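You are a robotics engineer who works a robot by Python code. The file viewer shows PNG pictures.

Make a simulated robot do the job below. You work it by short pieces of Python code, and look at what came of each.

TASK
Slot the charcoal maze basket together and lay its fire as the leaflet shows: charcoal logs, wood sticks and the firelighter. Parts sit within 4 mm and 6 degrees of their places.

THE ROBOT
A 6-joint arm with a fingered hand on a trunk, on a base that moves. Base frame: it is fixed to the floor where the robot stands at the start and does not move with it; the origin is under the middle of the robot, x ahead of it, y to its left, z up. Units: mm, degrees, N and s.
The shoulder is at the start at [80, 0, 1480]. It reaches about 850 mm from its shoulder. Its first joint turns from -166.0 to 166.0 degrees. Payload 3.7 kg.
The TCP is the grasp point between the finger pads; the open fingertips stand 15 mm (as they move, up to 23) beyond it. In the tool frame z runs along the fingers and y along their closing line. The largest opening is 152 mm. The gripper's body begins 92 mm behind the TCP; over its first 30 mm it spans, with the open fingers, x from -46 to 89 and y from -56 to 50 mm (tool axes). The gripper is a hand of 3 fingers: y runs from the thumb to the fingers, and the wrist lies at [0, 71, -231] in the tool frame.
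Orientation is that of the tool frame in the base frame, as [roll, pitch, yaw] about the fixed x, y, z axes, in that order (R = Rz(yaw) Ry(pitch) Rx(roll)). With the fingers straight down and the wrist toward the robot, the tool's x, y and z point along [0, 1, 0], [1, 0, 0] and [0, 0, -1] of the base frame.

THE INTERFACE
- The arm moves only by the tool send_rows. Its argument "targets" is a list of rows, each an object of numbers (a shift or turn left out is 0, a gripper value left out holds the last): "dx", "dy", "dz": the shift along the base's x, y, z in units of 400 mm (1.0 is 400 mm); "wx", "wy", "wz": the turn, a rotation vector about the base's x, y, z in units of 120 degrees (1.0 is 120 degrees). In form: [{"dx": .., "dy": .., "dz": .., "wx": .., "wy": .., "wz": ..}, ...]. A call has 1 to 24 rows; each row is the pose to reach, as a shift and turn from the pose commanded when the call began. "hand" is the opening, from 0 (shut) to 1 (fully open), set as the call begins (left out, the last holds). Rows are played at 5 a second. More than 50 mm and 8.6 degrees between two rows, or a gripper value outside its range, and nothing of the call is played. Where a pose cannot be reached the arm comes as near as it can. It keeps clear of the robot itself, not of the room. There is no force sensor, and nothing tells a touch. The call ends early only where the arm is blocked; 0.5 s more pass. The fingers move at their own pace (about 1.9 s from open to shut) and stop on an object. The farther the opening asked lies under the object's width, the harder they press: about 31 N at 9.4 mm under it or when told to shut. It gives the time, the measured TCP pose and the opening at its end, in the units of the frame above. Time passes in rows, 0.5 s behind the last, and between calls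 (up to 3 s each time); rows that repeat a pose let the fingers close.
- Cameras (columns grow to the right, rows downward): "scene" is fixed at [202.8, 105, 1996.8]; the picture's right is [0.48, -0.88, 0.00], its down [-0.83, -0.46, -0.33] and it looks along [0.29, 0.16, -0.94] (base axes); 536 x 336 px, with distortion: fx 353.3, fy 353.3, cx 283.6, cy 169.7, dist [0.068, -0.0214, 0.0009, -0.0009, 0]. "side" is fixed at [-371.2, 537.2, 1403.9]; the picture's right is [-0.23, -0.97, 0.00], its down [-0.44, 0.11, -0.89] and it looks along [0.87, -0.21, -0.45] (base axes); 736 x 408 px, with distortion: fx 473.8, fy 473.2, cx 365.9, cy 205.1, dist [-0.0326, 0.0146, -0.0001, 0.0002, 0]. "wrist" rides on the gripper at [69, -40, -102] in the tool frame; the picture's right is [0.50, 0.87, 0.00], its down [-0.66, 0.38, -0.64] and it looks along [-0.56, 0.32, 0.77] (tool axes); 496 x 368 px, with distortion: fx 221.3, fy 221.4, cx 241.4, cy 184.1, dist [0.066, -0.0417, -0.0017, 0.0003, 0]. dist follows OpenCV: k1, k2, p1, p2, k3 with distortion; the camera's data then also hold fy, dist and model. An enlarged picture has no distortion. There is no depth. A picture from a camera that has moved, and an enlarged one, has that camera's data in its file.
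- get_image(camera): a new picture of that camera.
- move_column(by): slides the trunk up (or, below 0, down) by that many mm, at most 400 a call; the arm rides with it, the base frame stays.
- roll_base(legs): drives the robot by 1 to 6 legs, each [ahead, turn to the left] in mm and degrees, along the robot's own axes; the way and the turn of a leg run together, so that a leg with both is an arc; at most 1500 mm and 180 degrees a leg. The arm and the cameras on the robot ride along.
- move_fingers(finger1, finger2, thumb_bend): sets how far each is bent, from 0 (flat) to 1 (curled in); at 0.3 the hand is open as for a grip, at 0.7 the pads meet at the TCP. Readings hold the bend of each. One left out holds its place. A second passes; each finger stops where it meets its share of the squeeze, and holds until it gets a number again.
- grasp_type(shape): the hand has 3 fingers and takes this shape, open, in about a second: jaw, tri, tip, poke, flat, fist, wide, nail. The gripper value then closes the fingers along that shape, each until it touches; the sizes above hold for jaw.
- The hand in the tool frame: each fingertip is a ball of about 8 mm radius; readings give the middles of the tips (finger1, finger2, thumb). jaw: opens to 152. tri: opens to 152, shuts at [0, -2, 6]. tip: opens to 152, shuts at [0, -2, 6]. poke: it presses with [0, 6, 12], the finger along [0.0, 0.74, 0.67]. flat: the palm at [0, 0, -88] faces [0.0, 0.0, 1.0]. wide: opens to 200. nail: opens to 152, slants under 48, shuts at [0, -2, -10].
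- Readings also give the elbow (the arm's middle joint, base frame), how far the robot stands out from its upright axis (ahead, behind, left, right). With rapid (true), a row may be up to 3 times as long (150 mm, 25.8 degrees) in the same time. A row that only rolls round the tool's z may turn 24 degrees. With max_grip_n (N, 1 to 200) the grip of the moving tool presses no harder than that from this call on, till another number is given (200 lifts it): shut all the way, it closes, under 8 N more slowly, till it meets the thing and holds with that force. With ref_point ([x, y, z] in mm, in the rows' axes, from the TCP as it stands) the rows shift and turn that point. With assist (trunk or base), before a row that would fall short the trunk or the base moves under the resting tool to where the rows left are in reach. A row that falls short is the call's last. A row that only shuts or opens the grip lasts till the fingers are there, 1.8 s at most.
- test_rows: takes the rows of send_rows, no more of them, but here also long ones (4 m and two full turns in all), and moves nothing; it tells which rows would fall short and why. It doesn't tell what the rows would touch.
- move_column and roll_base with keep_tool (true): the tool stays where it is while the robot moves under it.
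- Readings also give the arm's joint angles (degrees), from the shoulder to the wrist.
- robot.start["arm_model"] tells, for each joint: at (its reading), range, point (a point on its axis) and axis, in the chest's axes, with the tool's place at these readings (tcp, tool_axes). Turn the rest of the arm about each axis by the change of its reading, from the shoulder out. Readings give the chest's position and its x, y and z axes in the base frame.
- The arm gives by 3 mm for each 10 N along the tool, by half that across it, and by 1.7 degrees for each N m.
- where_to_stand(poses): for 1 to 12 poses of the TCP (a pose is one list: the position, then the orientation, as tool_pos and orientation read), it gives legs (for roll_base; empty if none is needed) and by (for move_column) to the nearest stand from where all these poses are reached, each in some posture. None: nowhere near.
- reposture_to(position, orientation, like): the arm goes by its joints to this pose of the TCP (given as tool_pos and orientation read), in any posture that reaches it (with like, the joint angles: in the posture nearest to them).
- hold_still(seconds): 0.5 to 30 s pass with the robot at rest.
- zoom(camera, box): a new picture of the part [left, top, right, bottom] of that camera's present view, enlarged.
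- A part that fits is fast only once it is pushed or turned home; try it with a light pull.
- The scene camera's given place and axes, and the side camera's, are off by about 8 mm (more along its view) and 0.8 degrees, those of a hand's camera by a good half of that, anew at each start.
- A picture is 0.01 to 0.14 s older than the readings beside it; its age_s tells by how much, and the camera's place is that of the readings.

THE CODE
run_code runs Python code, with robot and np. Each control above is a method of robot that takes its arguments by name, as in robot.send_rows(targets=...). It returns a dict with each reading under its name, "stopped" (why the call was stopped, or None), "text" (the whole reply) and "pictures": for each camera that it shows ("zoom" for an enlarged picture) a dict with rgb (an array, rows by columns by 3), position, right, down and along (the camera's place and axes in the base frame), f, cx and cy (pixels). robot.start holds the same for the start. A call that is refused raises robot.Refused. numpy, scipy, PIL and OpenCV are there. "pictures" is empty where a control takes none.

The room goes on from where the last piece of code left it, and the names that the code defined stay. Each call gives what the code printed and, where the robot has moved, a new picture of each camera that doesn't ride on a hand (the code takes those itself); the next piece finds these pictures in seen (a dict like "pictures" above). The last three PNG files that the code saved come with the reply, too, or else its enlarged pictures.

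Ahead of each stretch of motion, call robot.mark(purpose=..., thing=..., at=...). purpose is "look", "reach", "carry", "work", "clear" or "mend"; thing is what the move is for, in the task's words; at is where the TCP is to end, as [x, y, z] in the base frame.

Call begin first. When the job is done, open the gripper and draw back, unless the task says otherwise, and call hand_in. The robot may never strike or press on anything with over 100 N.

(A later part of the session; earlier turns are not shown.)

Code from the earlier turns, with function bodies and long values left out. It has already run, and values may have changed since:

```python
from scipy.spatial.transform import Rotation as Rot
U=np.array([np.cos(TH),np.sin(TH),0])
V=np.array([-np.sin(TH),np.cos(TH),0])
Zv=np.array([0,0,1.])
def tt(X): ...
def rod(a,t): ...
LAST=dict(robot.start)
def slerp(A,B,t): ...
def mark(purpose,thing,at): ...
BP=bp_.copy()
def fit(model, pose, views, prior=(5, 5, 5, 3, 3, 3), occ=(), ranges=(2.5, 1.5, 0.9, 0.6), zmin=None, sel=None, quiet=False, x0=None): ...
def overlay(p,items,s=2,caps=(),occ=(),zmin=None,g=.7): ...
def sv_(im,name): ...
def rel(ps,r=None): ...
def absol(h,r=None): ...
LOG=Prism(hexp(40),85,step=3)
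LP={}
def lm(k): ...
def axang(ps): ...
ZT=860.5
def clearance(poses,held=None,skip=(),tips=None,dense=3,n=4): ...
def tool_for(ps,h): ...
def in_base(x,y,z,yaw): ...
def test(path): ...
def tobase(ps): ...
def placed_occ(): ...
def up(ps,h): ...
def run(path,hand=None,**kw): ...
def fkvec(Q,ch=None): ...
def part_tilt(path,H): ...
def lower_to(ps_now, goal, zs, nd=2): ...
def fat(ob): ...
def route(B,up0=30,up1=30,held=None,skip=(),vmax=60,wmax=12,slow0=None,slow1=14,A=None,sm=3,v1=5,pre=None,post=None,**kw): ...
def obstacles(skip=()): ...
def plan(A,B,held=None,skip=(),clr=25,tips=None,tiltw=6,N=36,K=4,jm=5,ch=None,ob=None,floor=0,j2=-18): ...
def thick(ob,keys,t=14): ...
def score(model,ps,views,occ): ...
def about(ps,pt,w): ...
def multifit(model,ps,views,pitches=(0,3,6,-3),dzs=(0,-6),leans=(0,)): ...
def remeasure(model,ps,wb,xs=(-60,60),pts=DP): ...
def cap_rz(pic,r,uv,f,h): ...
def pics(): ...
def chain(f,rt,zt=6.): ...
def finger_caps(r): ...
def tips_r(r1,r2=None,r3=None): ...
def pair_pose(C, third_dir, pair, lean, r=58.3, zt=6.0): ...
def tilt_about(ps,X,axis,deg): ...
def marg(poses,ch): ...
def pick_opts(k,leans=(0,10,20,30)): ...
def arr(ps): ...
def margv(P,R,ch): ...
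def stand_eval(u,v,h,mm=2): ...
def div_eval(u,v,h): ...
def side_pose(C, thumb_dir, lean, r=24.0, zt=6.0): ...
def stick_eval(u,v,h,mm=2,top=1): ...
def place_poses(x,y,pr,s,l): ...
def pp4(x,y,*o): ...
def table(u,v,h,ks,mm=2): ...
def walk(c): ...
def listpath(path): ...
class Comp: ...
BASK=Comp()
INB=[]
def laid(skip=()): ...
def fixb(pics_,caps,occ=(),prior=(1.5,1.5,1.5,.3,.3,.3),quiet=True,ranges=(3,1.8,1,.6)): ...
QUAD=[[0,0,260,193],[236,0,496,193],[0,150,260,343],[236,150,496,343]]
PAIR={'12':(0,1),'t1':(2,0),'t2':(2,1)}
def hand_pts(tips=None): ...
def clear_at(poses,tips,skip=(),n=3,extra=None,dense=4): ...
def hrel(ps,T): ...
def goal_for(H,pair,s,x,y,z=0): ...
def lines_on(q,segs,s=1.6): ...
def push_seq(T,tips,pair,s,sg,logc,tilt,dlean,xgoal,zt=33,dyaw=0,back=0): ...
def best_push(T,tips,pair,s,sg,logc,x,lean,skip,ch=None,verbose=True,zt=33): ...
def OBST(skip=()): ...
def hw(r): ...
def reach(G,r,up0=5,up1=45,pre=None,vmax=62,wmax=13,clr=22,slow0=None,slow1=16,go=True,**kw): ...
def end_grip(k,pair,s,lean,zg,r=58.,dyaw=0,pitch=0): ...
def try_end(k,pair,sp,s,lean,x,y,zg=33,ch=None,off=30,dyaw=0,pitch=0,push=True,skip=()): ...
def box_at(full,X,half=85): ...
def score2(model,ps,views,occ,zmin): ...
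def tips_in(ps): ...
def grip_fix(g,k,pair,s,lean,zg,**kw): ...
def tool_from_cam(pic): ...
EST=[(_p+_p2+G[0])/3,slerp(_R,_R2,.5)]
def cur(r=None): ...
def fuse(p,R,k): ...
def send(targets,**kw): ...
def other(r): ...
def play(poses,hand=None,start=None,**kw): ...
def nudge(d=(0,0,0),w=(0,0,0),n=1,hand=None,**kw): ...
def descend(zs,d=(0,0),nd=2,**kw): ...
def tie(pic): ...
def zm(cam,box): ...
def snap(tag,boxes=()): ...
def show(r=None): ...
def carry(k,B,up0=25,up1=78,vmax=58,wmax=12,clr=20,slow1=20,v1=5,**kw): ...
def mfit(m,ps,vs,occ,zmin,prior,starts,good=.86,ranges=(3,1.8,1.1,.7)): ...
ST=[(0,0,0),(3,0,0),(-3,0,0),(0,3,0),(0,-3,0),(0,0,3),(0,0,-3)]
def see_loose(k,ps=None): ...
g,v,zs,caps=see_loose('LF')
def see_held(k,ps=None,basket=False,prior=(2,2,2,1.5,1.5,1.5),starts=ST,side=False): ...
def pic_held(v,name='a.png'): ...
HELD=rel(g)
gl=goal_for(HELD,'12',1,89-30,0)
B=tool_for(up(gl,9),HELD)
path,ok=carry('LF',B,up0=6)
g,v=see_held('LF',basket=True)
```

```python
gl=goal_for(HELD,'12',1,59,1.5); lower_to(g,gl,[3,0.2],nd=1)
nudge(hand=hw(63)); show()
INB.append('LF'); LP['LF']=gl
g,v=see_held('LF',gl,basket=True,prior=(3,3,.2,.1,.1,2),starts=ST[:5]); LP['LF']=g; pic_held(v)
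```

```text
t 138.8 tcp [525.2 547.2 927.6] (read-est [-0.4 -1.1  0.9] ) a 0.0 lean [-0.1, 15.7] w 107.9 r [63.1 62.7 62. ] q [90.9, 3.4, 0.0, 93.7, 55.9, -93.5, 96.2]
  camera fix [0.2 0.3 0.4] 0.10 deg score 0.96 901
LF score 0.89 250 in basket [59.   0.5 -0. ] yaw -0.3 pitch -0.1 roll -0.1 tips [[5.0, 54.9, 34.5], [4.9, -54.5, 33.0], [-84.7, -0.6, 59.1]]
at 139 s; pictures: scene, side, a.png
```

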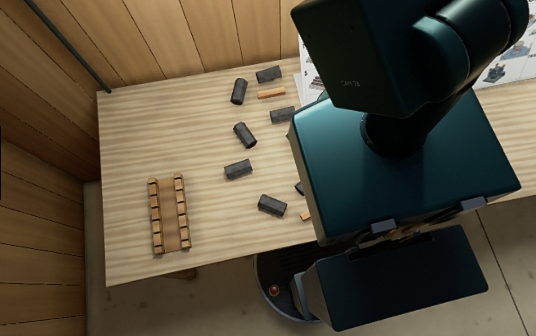

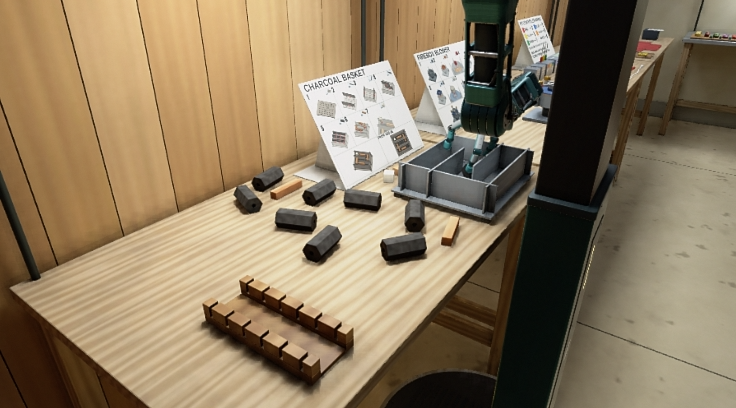

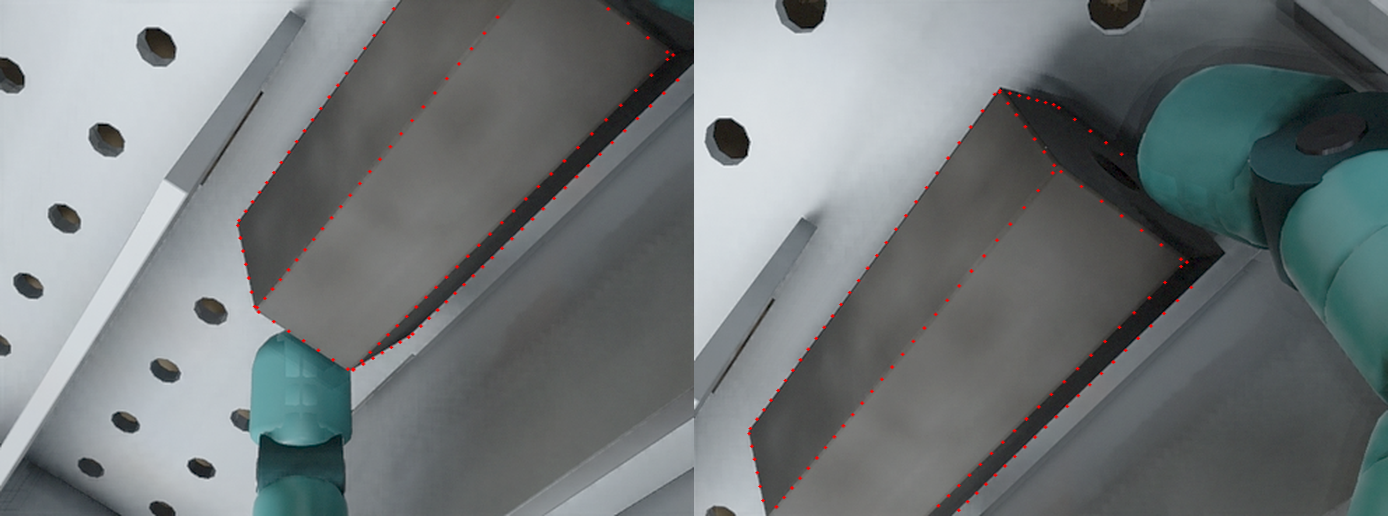

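```python
CD=8.5
def push_seq(T,tips,pair,s,sg,logc,tilt,dlean,xgoal,zt=33,dyaw=0,back=0):
    W=[T[0]+T[1]@np.array(tips[i]) for i in PAIR[pair]]; i=int(np.argmin([sg*w@U for w in W])); X=W[i]; t=np.array(tips[PAIR[pair][i]])
    X1=X+V*((logc-X)@V)+Zv*(BP[2]+zt-X[2])-sg*U*back; R1=rod(Zv,np.radians(dyaw))@rod(np.cross(sg*U,Zv),np.radians(tilt))@rod(U,np.radians(s*dlean))@T[1]
    seq=[]
    for f in(.18,.45,.74,1): R=slerp(T[1],R1,f); seq.append((X+(X1-X)*f-R@t,R))
    X2=X1+U*((in_base(xgoal-sg*(42.5+CD),0,0,0)[0]-X1)@U)
    return seq,(X2-R1@t,R1)
def push_path(T,tips,pair,s,x,lean,g,k):
    sg=np.sign(x); tilt,l2,dy=best_push(T,tips,pair,s,sg,g[0],x,lean,[k,'base'])
    seq,E=push_seq(T,tips,pair,s,sg,g[0],tilt,l2-lean,x,dyaw=dy); A=seq[-1]
    path=seq+[(A[0]+(E[0]-A[0])*f,E[1]) for f in(.18,.45,.72,.92,1)]
    print('   ',clear_at([T]+path,tips,skip=['base']),test(path)); return path
path=push_path(cur(),LAST['fingertips'],'12',1,89,16,g,'LF'); listpath(path)
```

```text
push (28, 5, 0, np.float64(4.4), [(6.0, 'back', 'th', 3.0), (7.3, 'right', 'f1', 3.0), (11.7, 'dfront', 'f2', 0.0)])
    [(-16.1, 'LF', 'f2', 6.8), (5.5, 'right', 'f1', 0.0), (5.8, 'dfront', 'f1', 0.0)] every row is in reach
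[524. 548. 932.] 0 15 [ 89.   0.  99.  53. -90.  95.]
[522. 550. 937.] -1 17 [ 86.  -5. 106.  50. -84.  93.]
[518. 552. 943.] -1 22 [ 82. -10. 111.  45. -76.  90.]
[515. 554. 947.] 0 28 [ 77. -15. 115.  40. -67.  88.]
[521. 554. 947.] 0 28 [ 77. -14. 114.  40. -68.  88.]
[530. 554. 947.] 0 28 [ 78. -12. 113.  41. -68.  88.]
[539. 554. 947.] 0 28 [ 78. -11. 111.  41. -69.  87.]
[545. 554. 947.] 0 28 [ 79. -10. 110.  41. -69.  87.]
[548. 554. 947.] 0 28 [ 79.  -9. 110.  41. -69.  87.]
at 139 s; pictures: scene, side
```

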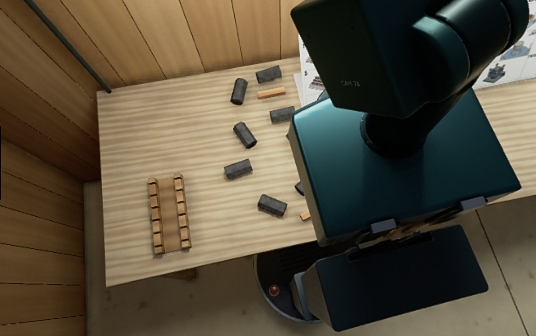

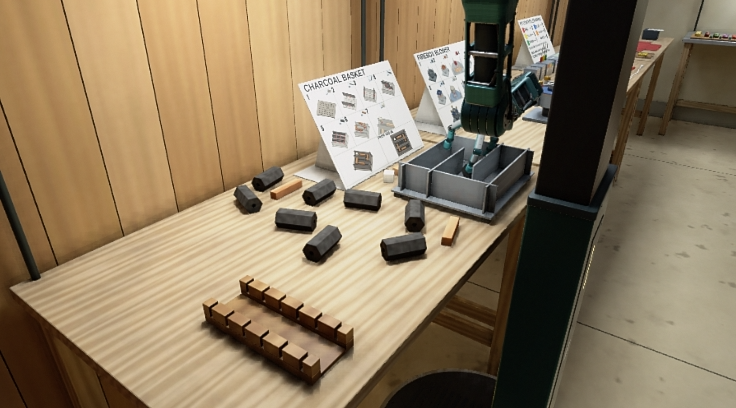

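```python
mark('work','charcoal log',path[-1][0]); run(path); show()
g,v=see_held('LF',(g[0]+U*30,g[1]),basket=True,prior=(3,3,.2,.1,.1,2),starts=ST[:5]); LP['LF']=g; pic_held(v); sv_(overlay(v['full'],[(LOG,g)],caps=v['caps'],occ=v['occ']),'b.png')
```

```text
t 141.0 tcp [548.1 554.2 947.1] (read-est [ 1.  -1.9  1.1] ) a -0.1 lean [26.8, 4.7] w 108.8 r [63.1 63.4 62. ] q [79.3, -9.3, 0.0, 110.5, 41.0, -69.8, 87.1]
  camera fix [ 1.1 -0.3  1. ] 0.22 deg score 0.86 818
LF score 0.64 243 in basket [89.1  0.6  0.1] yaw 0.6 pitch -0.1 roll -0.1 tips [[1.8, 45.7, 86.8], [1.7, -50.2, 34.5], [-91.9, -4.7, 66.9]]
at 141 s; pictures: scene, side, a.png, b.png
```

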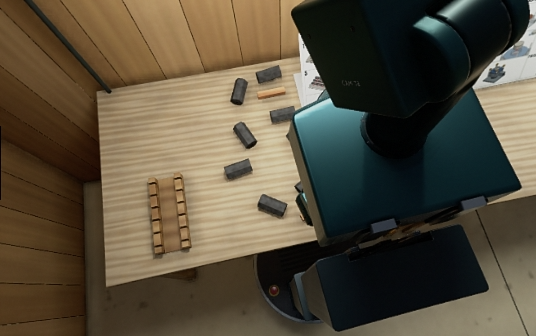

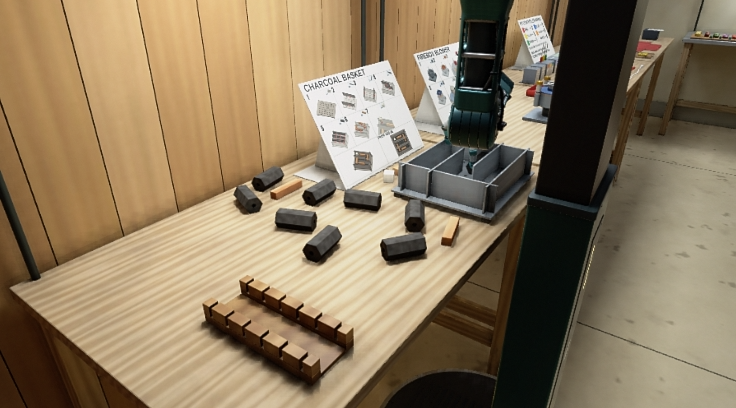

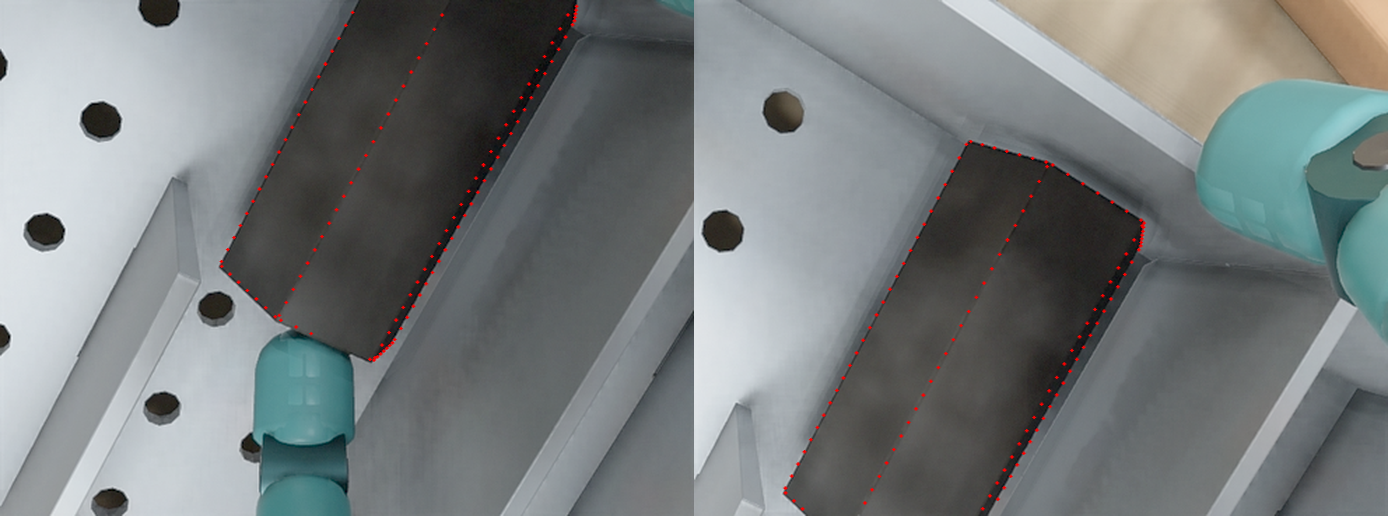

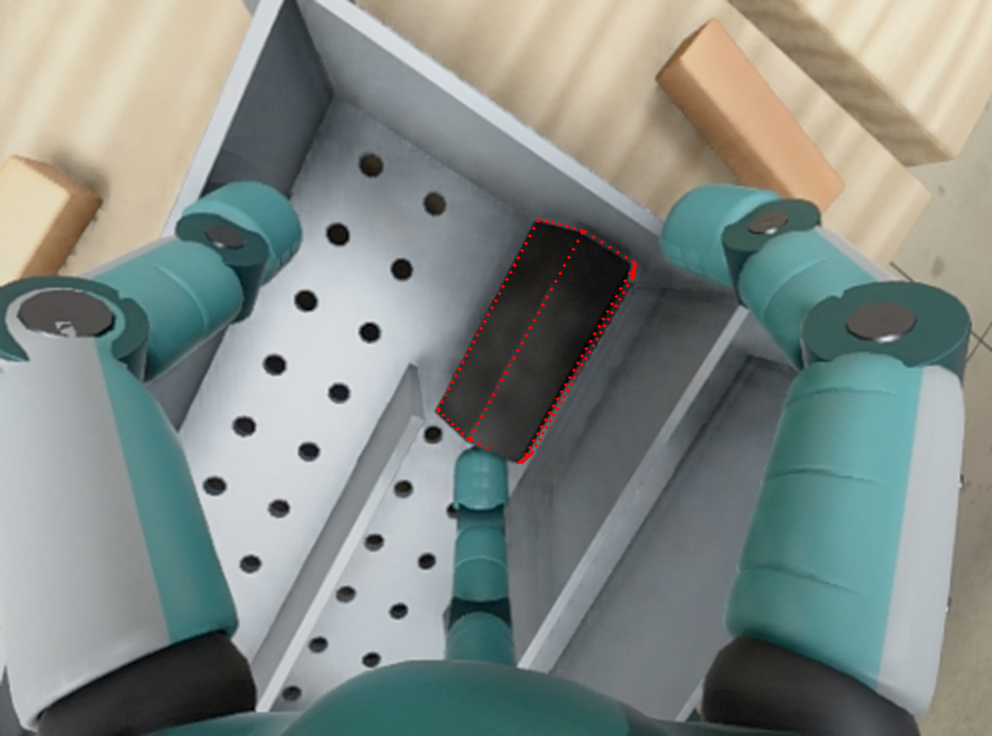

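```python
CD=7.9
def leave(sg,dv=0):
    p,R=cur(); return [(p-sg*U*4+Zv*6+V*dv*.3,R),(p-sg*U*6+Zv*35+V*dv,R)]
def do_reach(k,G,r=66,thing='charcoal log',**kw):
    path,ok=reach(G,r,**kw); assert ok
    c=clearance(path,tips=tips_r(r),n=1)[0]
    return path
def go_reach(k,G,path,r=66,thing='charcoal log'):
    mark('reach',thing,G[0]); run(path,hand=hw(r)); show()
    g,v,zs,caps=see_loose(k); sv_(overlay(v['full'],[(lm(k),g)],caps=caps),'a.png'); return g
G=end_grip('LD','12',1,16,33,r=61); path=do_reach('LD',G,pre=leave(1,-3),up0=22); listpath(path)
```

```text
15 rows; margin/jump [9.5, 12.9] J2min -15.1 max lean 28 | every row is in reach
    [(3.9, 'hand', 'LF', 0), (4.0, 'hand', 'back', 0), (6.8, 'hand', 'LD', 14), (14.6, 'hand', 'right', 0), (17.3, 'hand', 'dfront', 0)]
[545. 552. 965.] 0 28 [ 79. -10. 114.  40. -72.  90.]
[ 542.  551. 1000.] 0 28 [ 79.  -9. 121.  39. -79.  95.]
[ 497.  571. 1009.] 9 26 [ 78. -11. 126.  43. -87.  93.]
[ 443.  594. 1014.] 21 23 [ 74. -14. 130.  48. -95.  91.]
[ 391.  616. 1014.] 33 21 [  68.  -15.  132.   51. -101.   90.]
[ 339.  637. 1010.] 44 19 [  59.  -15.  131.   53. -104.   91.]
[ 287.  657. 1002.] 56 17 [  47.  -14.  129.   55. -105.   92.]
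[233. 676. 992.] 68 16 [  35.  -12.  125.   55. -105.   93.]
[178. 694. 982.] 80 15 [  22.   -8.  118.   56. -105.   94.]
[122. 712. 971.] 91 15 [  10.   -1.  109.   56. -105.   95.]
[ 67. 729. 959.] 102 15 [  -0.    7.   97.   57. -105.   93.]
[ 25. 739. 953.] 110 16 [  -7.   13.   86.   57. -104.   91.]
[ 17. 740. 935.] 111 16 [  -8.   14.   80.   56. -102.   88.]
[ 17. 740. 920.] 111 16 [  -8.   15.   77.   56. -100.   85.]
[ 17. 740. 907.] 111 16 [ -8.  15.  74.  55. -99.  82.]
at 141 s; pictures: scene, side
```

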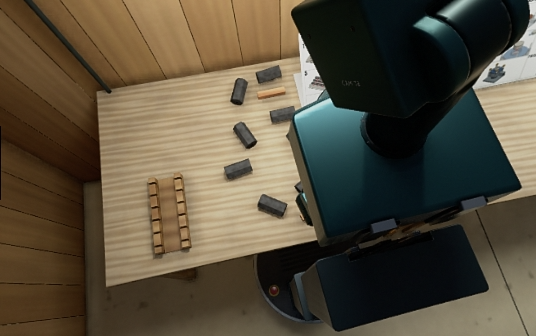

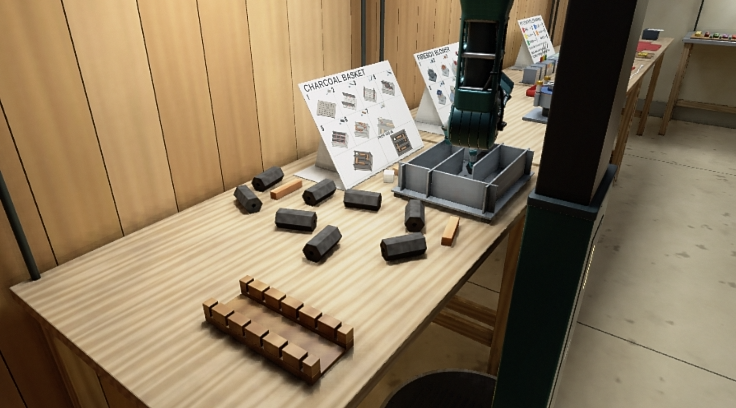

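```python
pre=leave(1,-3); path=[pre[0]]+path
g=go_reach('LD',G,path)
```

```text
t 144.6 tcp [ 17.  740.7 907. ] (read-est [ 0.3  0.4 -0.6] ) a 111.4 lean [-14.8, -5.8] w 113.0 r [66.  65.9 66.8] q [-8.3, 15.0, 0.0, 73.3, 55.5, -98.8, 81.8]
LD seen at [ 0.3 -0.4  0.4] dyaw -0.4 score 0.83 262 tips [[2.1, 58.2, 31.5], [3.3, -56.0, 31.0], [-93.3, 0.3, 58.8]]
at 145 s; pictures: scene, side, a.png
```

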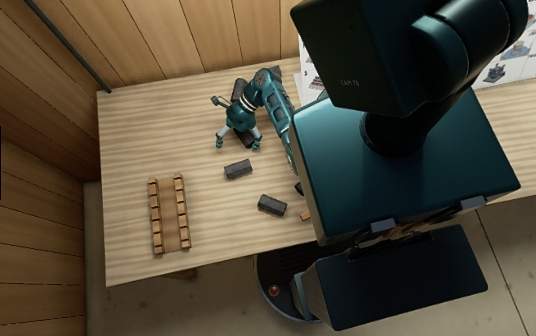

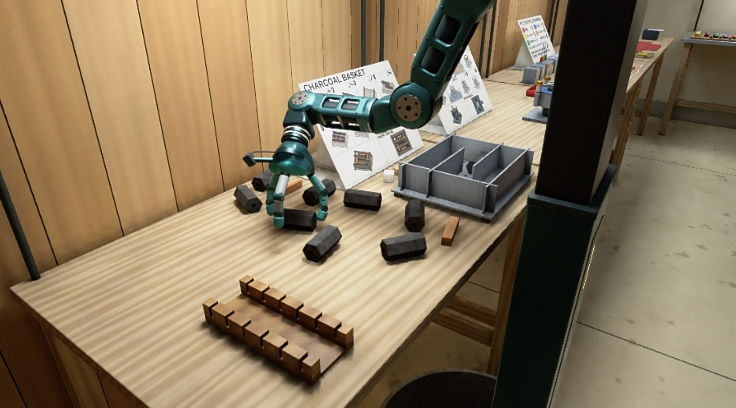

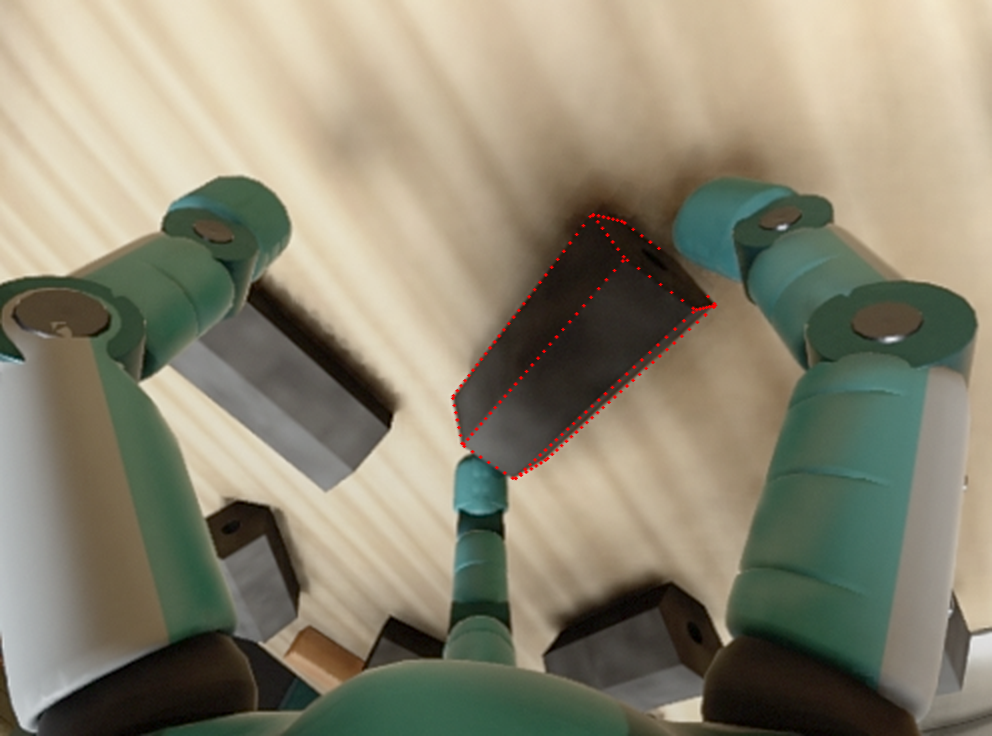

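```python
def close_on(k,g,G,rc=49,n=3):
    global HELD
    p,R=cur(); e=G[0]-p
    if np.linalg.norm(e)<1.3: G=(p+e*.4,R)
    play([G]*n,hand=hw(rc)); show()
    g,v,zs,caps=see_loose(k,g); HELD=rel(g); sv_(np.hstack([overlay(q,[(lm(k),g)],caps=caps,s=1.4,g=.5) for q in zs]),'a.png'); return g
g=close_on('LD',g,grip_fix(g,'LD','12',1,16,33,r=61))
gl=goal_for(HELD,'12',1,-89+30,1); B=tool_for(up(gl,8),HELD)
path,ok=carry('LD',B,up0=35); listpath(path)
```

```text
t 145.6 tcp [ 17.  740.1 907.9] (read-est [-0.1 -0.5  0.6] ) a 111.0 lean [-14.8, -5.7] w 94.4 r [58.3 58.2 52.5] q [-8.4, 14.5, 0.0, 74.1, 55.6, -98.5, 82.5]
LD seen at [-0.7 -0.8  0.5] dyaw -0.2 score 0.82 232 tips [[0.1, 50.2, 33.1], [0.3, -50.3, 32.7], [-78.7, 0.4, 55.3]]
15 rows; margin/jump [5.0, 11.3] J2min -16.5 max lean 16 | every row is in reach
    [(6.2, 'part', 'table', 0), (7.7, 'hand', 'left', 14), (8.0, 'part', 'base', 14), (10.6, 'part', 'drear', 12), (12.7, 'hand', 'dfront', 14), (13.1, 'part', 'dfront', 12)]
    tilt 1
[ 17. 740. 927.] 111 16 [  -8.   14.   79.   56. -101.   86.]
[ 39. 737. 949.] 107 16 [  -5.   11.   88.   57. -104.   92.]
[ 88. 724. 965.] 97 16 [   4.    5.   99.   58. -106.   97.]
[141. 709. 983.] 86 16 [  15.    0.  109.   60. -108.  102.]
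[191. 696. 999.] 74 16 [  26.   -3.  116.   61. -109.  105.]
[ 236.  682. 1011.] 62 16 [  37.   -5.  121.   61. -110.  108.]
[ 277.  665. 1019.] 50 16 [  47.   -7.  125.   61. -110.  111.]
[ 312.  644. 1023.] 38 16 [  57.   -9.  127.   61. -109.  113.]
[ 344.  619. 1023.] 27 16 [  67.  -11.  129.   60. -107.  113.]
[ 373.  591. 1020.] 15 16 [  77.  -13.  130.   59. -105.  113.]
[ 400.  560. 1015.] 3 16 [  87.  -14.  130.   58. -103.  113.]
[407. 551. 989.] 0 16 [ 89. -15. 125.  57. -99. 107.]
[407. 551. 969.] 0 16 [ 89. -16. 122.  57. -96. 104.]
[407. 551. 949.] 0 16 [ 89. -16. 117.  56. -94. 100.]
[407. 551. 935.] 0 16 [ 89. -16. 114.  56. -92.  97.]
at 146 s; pictures: scene, side, a.png
```

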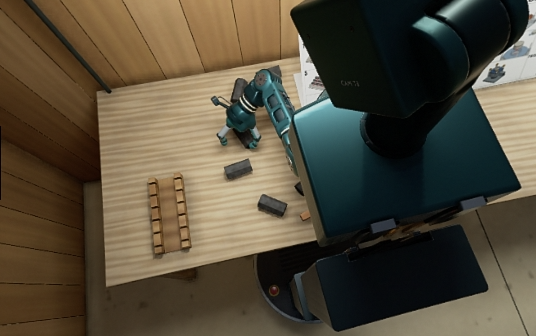

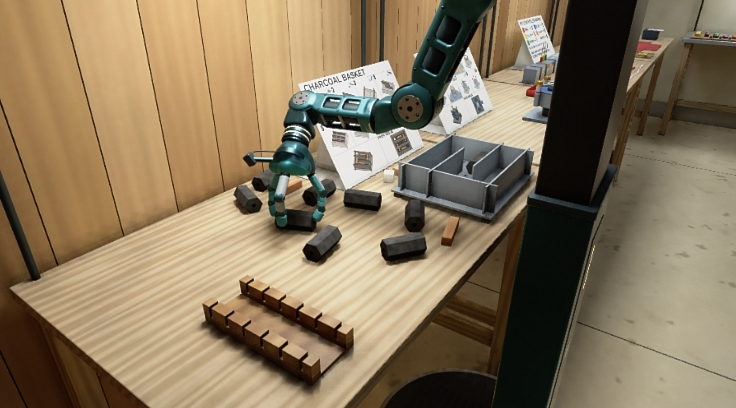

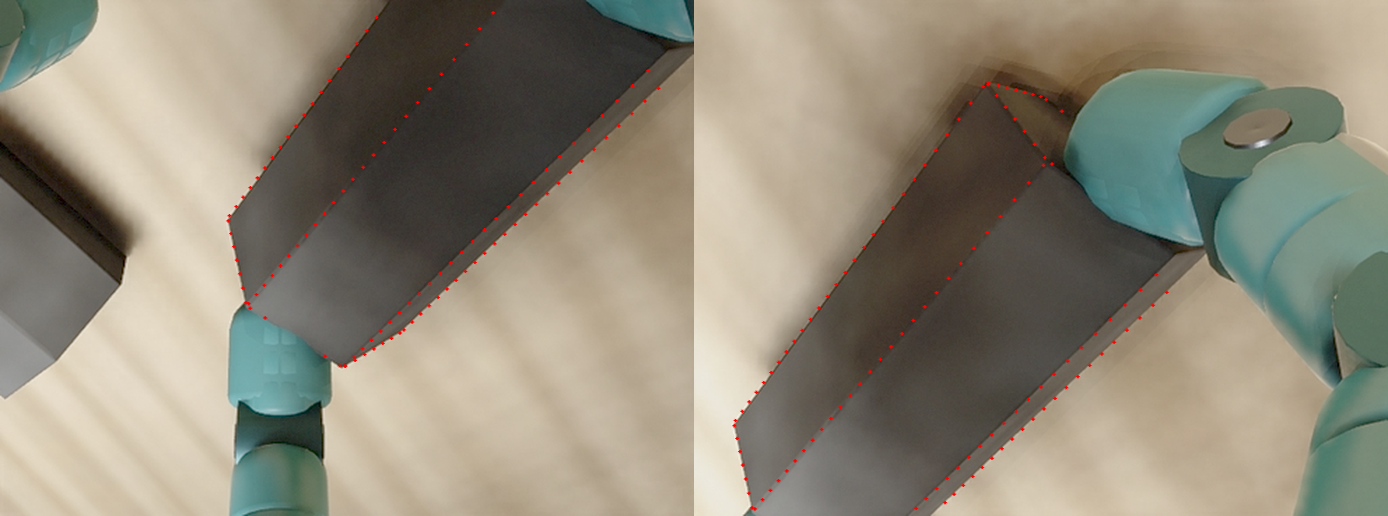

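```python
assert ok
mark('carry','charcoal log',tool_for(gl,HELD)[0]); run(path); show()
g,v=see_held('LD',basket=True); pic_held(v)
```

```text
t 149.3 tcp [407.5 550.5 934.3] (read-est [ 0.9 -0.9 -1.3] ) a 0.0 lean [0.6, 16.0] w 87.2 r [55.4 55.  49. ] q [90.1, -16.6, 0.0, 114.4, 56.4, -92.8, 96.5]
  camera fix [-0.4  0.8 -0.3] 0.48 deg score 0.93 643
LD score 0.91 228 in basket [-57.9   2.2   6.5] yaw 0.1 pitch 0.4 roll -2.1 tips [[-1.7, 47.5, 33.6], [-1.4, -47.9, 33.8], [-76.0, -0.9, 52.5]]
at 149 s; pictures: scene, side, a.png
```

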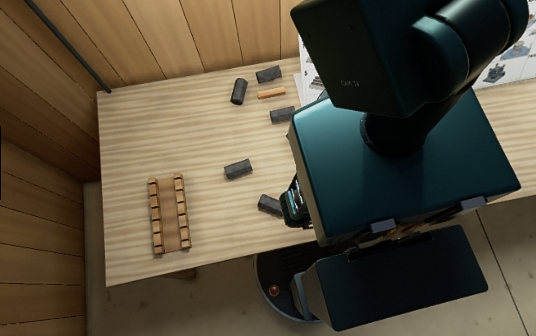

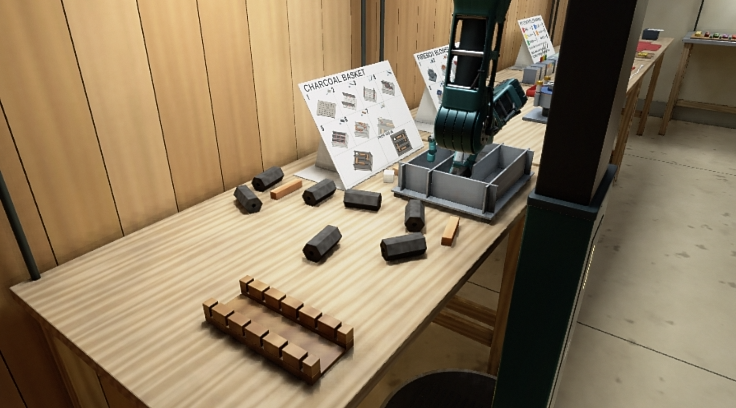

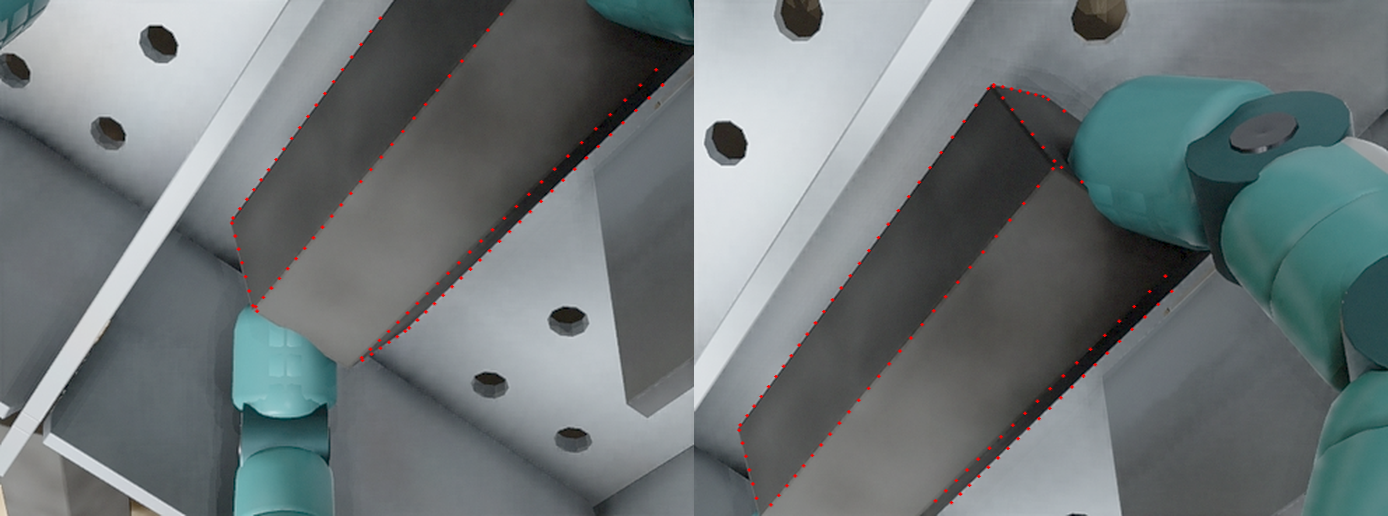

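```python
def set_down(k,g,gl,zs=(3,.2),r=63,n=3):
    lower_to(g,gl,list(zs),nd=1); p,R=cur()
    play([(p-Zv*.1*(i+1),R) for i in range(n)],hand=hw(r)); show()
    if k not in INB: INB.append(k)
    LP[k]=gl; g,v=see_held(k,gl,basket=True,prior=(3,3,.2,.1,.1,2),starts=ST[:5]); LP[k]=g; pic_held(v); return g
HELD=rel(g); g=set_down('LD',g,goal_for(HELD,'12',1,-59,1.3))
path=push_path(cur(),LAST['fingertips'],'12',1,-89,16,g,'LD')
```

```text
t 154.1 tcp [406.5 551.6 926.4] (read-est [-0.9 -0.5  1.2] ) a -0.2 lean [0.6, 14.1] w 108.2 r [63.4 62.6 63.4] q [87.8, -16.8, 0.0, 114.1, 53.9, -90.8, 98.0]
  camera fix [-1.  -0.5  0.5] 0.28 deg score 0.90 658
LD score 0.82 252 in basket [-60.4  -0.6  -0.1] yaw -0.1 pitch -0.0 roll -0.1 tips [[0.3, 55.1, 32.7], [1.0, -54.1, 31.8], [-91.2, 0.2, 55.8]]
    push (28, 19, 0, np.float64(2.9), [(5.4, 'left', 'f2', 3.0), (6.0, 'dfront', 'f1', 2.0), (9.0, 'back', 'th', 0.0)])
    [(-16.1, 'LD', 'f1', 9.0), (3.9, 'left', 'f2', 0.0), (6.0, 'dfront', 'f1', 4.0)] every row is in reach
at 154 s; pictures: scene, side, a.png
```

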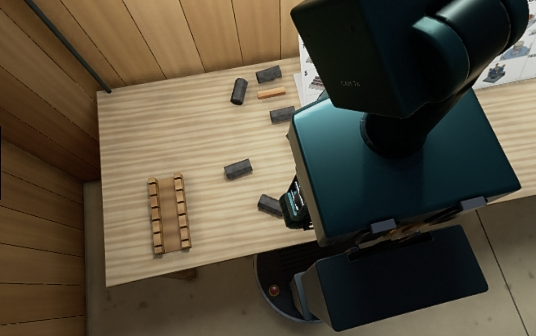

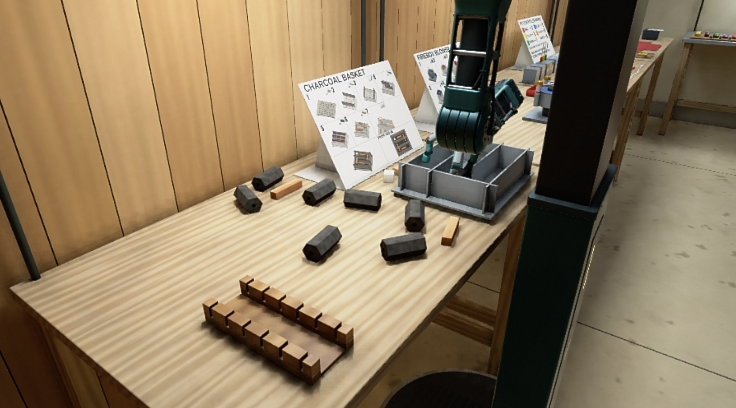

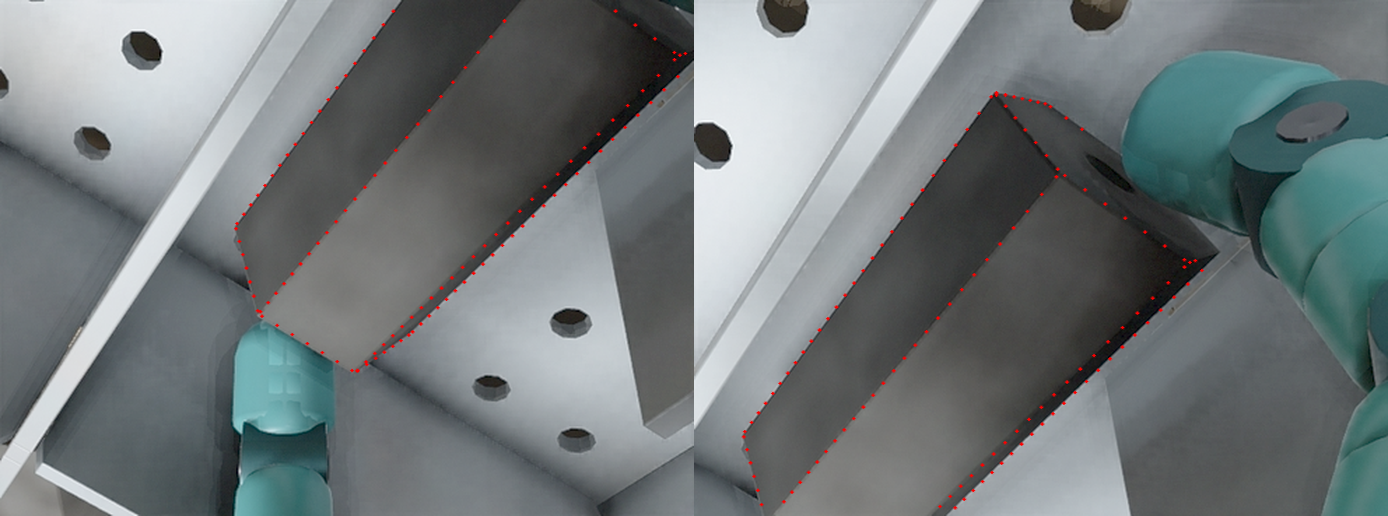

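```python
def do_push(k,path,g,x):
    mark('work','charcoal log',path[-1][0]); run(path); show()
    g0=(g[0]+U*(x-tobase(g)[0][0]),g[1]); g,v=see_held(k,g0,basket=True,prior=(3,3,.2,.1,.1,2),starts=ST[:5]); LP[k]=g; pic_held(v); return g
g=do_push('LD',path,g,-89)
GI=dict(zg=31,dyaw=-5,pitch=3.5,r=60)
G=end_grip('LI','12',1,0,**GI); pre=leave(-1); path=do_reach('LI',G,pre=pre,up0=20,up1=28,jm=3.5); listpath(path)
```

```text
t 156.4 tcp [386.2 550.6 953. ] (read-est [-0.1 -0.2  0.5] ) a -0.5 lean [-25.1, 16.8] w 108.9 r [63.1 62.6 63.4] q [90.9, -4.3, 0.0, 102.4, 62.0, -108.0, 121.4]
  camera fix [ 0.1 -0.1  0.3] 0.36 deg score 0.95 771
LD score 0.97 212 in basket [-89.2  -1.    0.1] yaw -0.7 pitch -0.1 roll -0.1 tips [[0.8, 49.7, 34.7], [0.8, -46.2, 84.2], [-90.9, 14.0, 83.5]]
14 rows; margin/jump [2.7, 12.0] J2min -5.8 max lean 32 | every row is in reach
    [(3.5, 'hand', 'LD', 0), (6.2, 'hand', 'LI', 13), (7.4, 'hand', 'dfront', 0), (14.0, 'hand', 'left', 0), (18.0, 'hand', 'back', 0)]
[391. 551. 971.] 0 32 [  91.   -3.  105.   63. -109.  125.]
[ 390.  553. 1006.] 0 32 [  90.   -3.  112.   65. -112.  132.]
[ 359.  585. 1024.] 5 26 [  78.   -6.  123.   62. -110.  136.]
[ 334.  612. 1022.] 17 22 [  66.   -5.  123.   59. -110.  134.]
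[ 313.  632. 1014.] 28 19 [  56.   -4.  121.   57. -111.  129.]
[ 291.  648. 1003.] 40 15 [  47.   -3.  120.   54. -111.  124.]
[267. 660. 989.] 52 11 [  38.   -3.  118.   51. -111.  117.]
[241. 668. 970.] 64 7 [  30.   -4.  116.   48. -110.  108.]
[219. 672. 952.] 76 4 [  23.   -5.  113.   46. -110.   99.]
[203. 674. 938.] 87 2 [  18.   -5.  110.   44. -110.   91.]
[193. 676. 931.] 95 2 [  15.   -4.  109.   43. -111.   84.]
[185. 677. 926.] 101 3 [  13.   -4.  107.   42. -112.   80.]
[183. 677. 910.] 103 3 [  12.   -4.  104.   41. -110.   76.]
[183. 677. 898.] 103 3 [  12.   -4.  101.   40. -108.   74.]
at 156 s; pictures: scene, side, a.png
```

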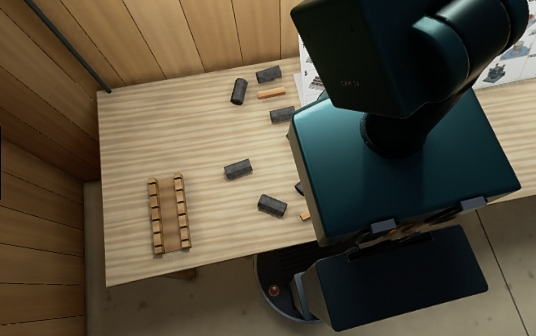

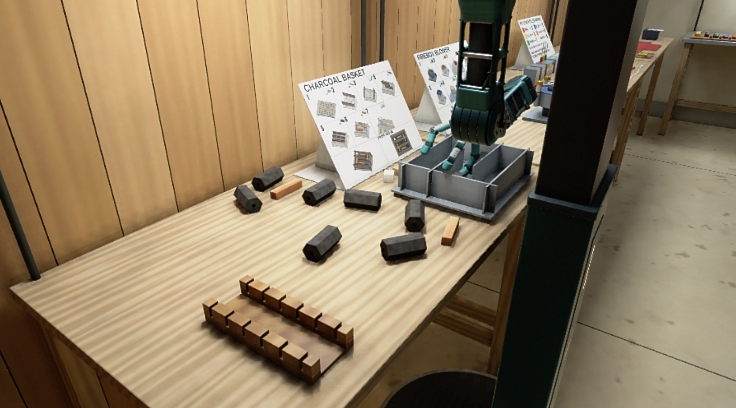

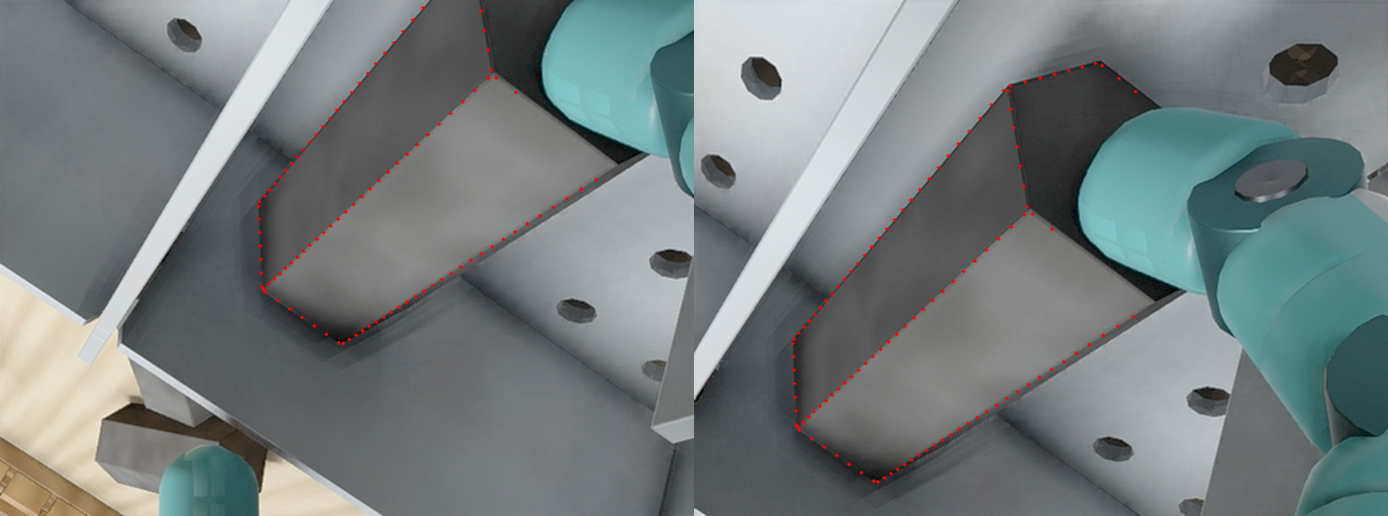

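```python
print([clear_at([x],tips_r(66),skip=['table'],n=1)[0][:2] for x in path[5:]])
g=go_reach('LI',G,[pre[0]]+path)
```

```text
[(28.4, 'back'), (27.5, 'left'), (50.7, 'left'), (45.0, 'LH'), (27.0, 'LI'), (17.8, 'LI'), (15.2, 'LI'), (6.9, 'LI'), (6.2, 'LI')]
t 160.0 tcp [182.8 676.9 897.8] (read-est [ 0.3 -0.3  0.3] ) a 103.4 lean [-1.1, 3.3] w 113.9 r [65.8 65.7 66.6] q [12.4, -4.6, 0.0, 101.9, 40.1, -108.6, 74.0]
LI seen at [-0.  -0.2 -0.8] dyaw -0.8 score 0.66 188 tips [[7.3, 56.3, 35.4], [-0.2, -56.5, 26.9], [-96.1, 6.7, 32.8]]
at 160 s; pictures: scene, side, a.png
```

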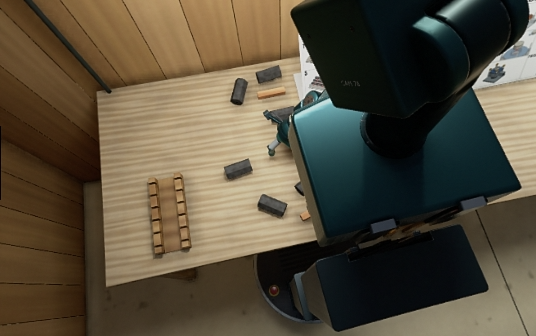

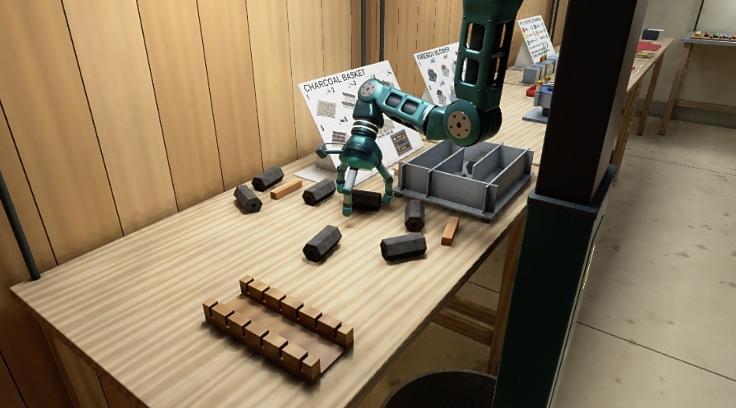

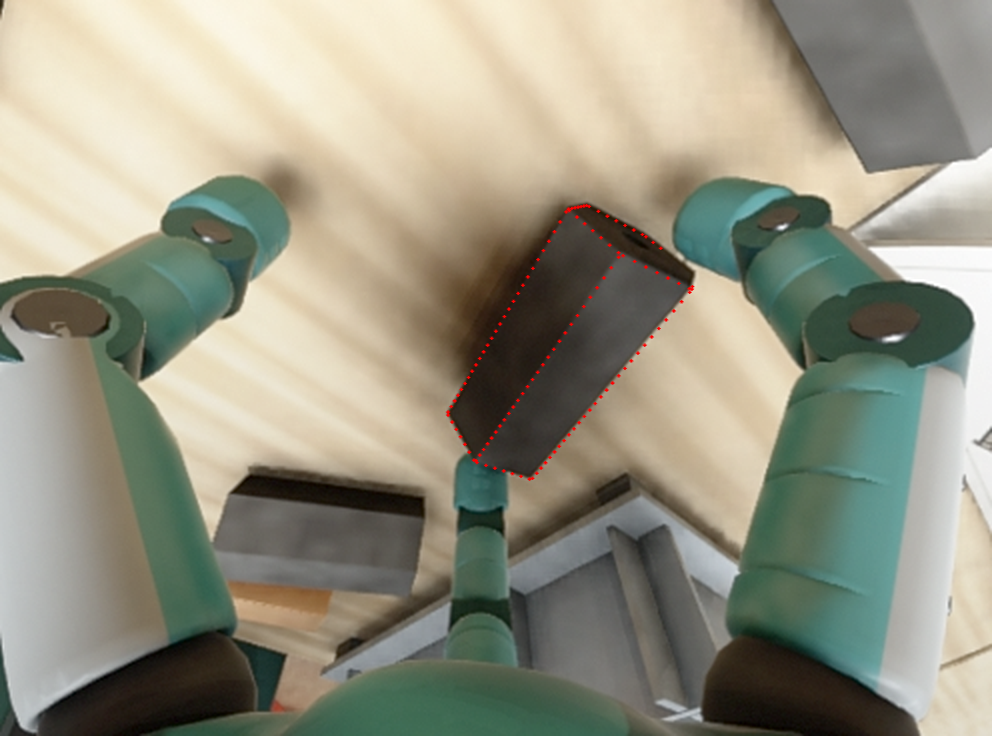

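```python
g=close_on('LI',g,cur())
gl=goal_for(HELD,'12',1,-89+34,75); B=tool_for(up(gl,8),HELD)
path,ok=carry('LI',B,up0=22,jm=3.5); listpath(path)
```

```text
t 162.1 tcp [182.9 676.9 897.7] (read-est [ 0.1 -0.4  0.4] ) a 103.3 lean [-1.1, 3.3] w 89.2 r [57.  56.3 49.5] q [12.3, -4.6, 0.0, 101.9, 40.1, -108.6, 74.0]
LI seen at [-0.9 -1.3 -1. ] dyaw -1.4 score 0.62 167 tips [[2.8, 50.0, 35.5], [-4.2, -48.2, 28.5], [-77.9, 5.6, 32.2]]
14 rows; margin/jump [3.8, 10.5] J2min -10.0 max lean 4 | every row is in reach
    [(5.1, 'part', 'table', 0), (8.0, 'part', 'base', 13), (10.7, 'hand', 'left', 13), (10.9, 'part', 'back', 11), (12.8, 'part', 'drear', 13), (18.6, 'hand', 'drear', 13)]
    tilt 0
[184. 677. 917.] 103 4 [  13.   -4.  106.   41. -111.   77.]
[197. 681. 934.] 95 4 [  16.   -5.  110.   42. -111.   83.]
[217. 688. 957.] 84 4 [  20.   -5.  115.   43. -110.   92.]
[240. 695. 985.] 72 4 [  23.   -3.  120.   43. -109.  102.]
[ 266.  695. 1005.] 60 4 [  28.   -3.  124.   42. -108.  111.]
[ 294.  687. 1012.] 48 4 [  33.   -3.  126.   40. -106.  117.]
[ 323.  673. 1012.] 36 4 [  39.   -5.  128.   38. -102.  121.]
[ 351.  659. 1011.] 24 4 [ 44.  -6. 129.  35. -99. 125.]
[ 379.  645. 1009.] 12 4 [ 49.  -6. 129.  32. -95. 130.]
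[ 404.  632. 1005.] 0 4 [ 53.  -7. 128.  28. -91. 135.]
[413. 627. 980.] -4 4 [ 54.  -8. 123.  27. -85. 135.]
[413. 627. 960.] -4 4 [ 54.  -9. 120.  27. -81. 133.]
[413. 627. 940.] -4 4 [ 54. -10. 116.  28. -77. 131.]
[413. 627. 926.] -4 4 [ 54. -10. 113.  28. -74. 129.]
at 166 s; pictures: scene, side, a.png
```

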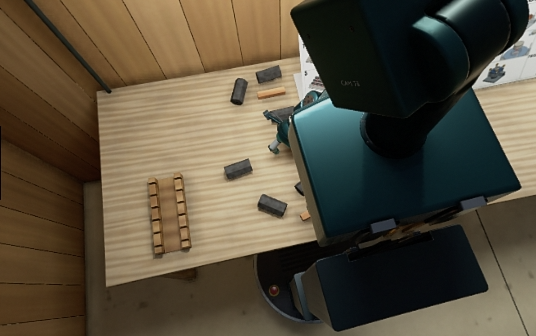

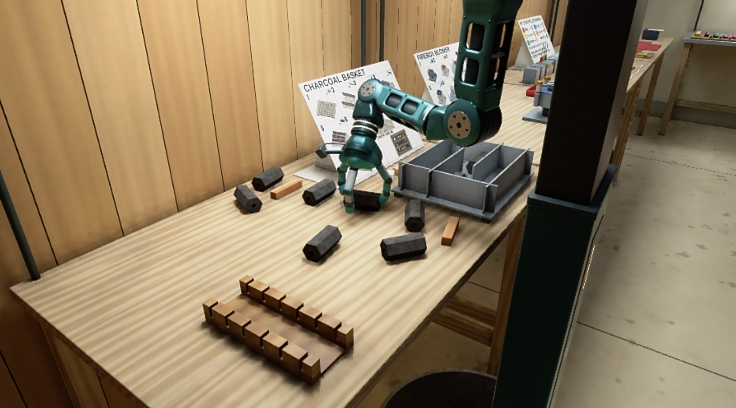

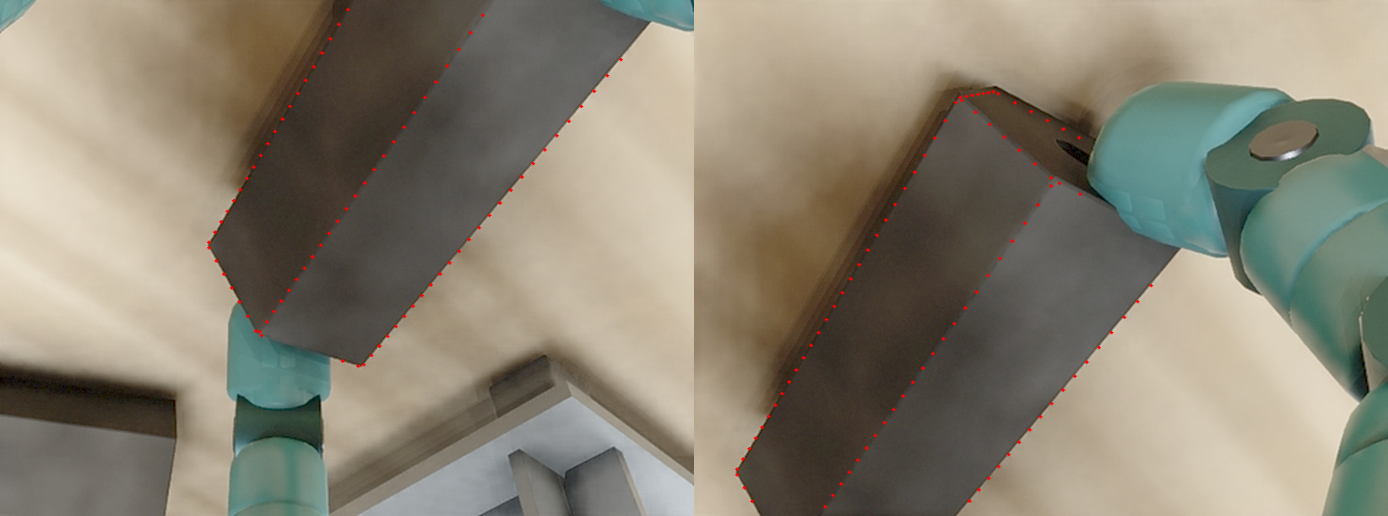

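```python
assert ok
mark('carry','charcoal log',tool_for(gl,HELD)[0]); run(path); show()
g,v=see_held('LI',basket=True); pic_held(v)
```

```text
t 169.8 tcp [413.6 627.1 925.9] (read-est [ 0.5  0.1 -0.2] ) a -3.6 lean [3.7, 0.0] w 88.1 r [55.6 55.7 49.5] q [54.4, -10.3, 0.0, 113.4, 28.8, -74.1, 128.4]
  camera fix [-0.3  0.5 -0.3] 0.22 deg score 0.97 606
LI score 0.98 111 in basket [-53.8  77.5   8.8] yaw 0.3 pitch 0.5 roll -1.2 tips [[3.7, 47.1, 34.4], [-2.0, -48.4, 27.9], [-76.8, 4.3, 29.9]]
at 174 s; pictures: scene, side, a.png
```

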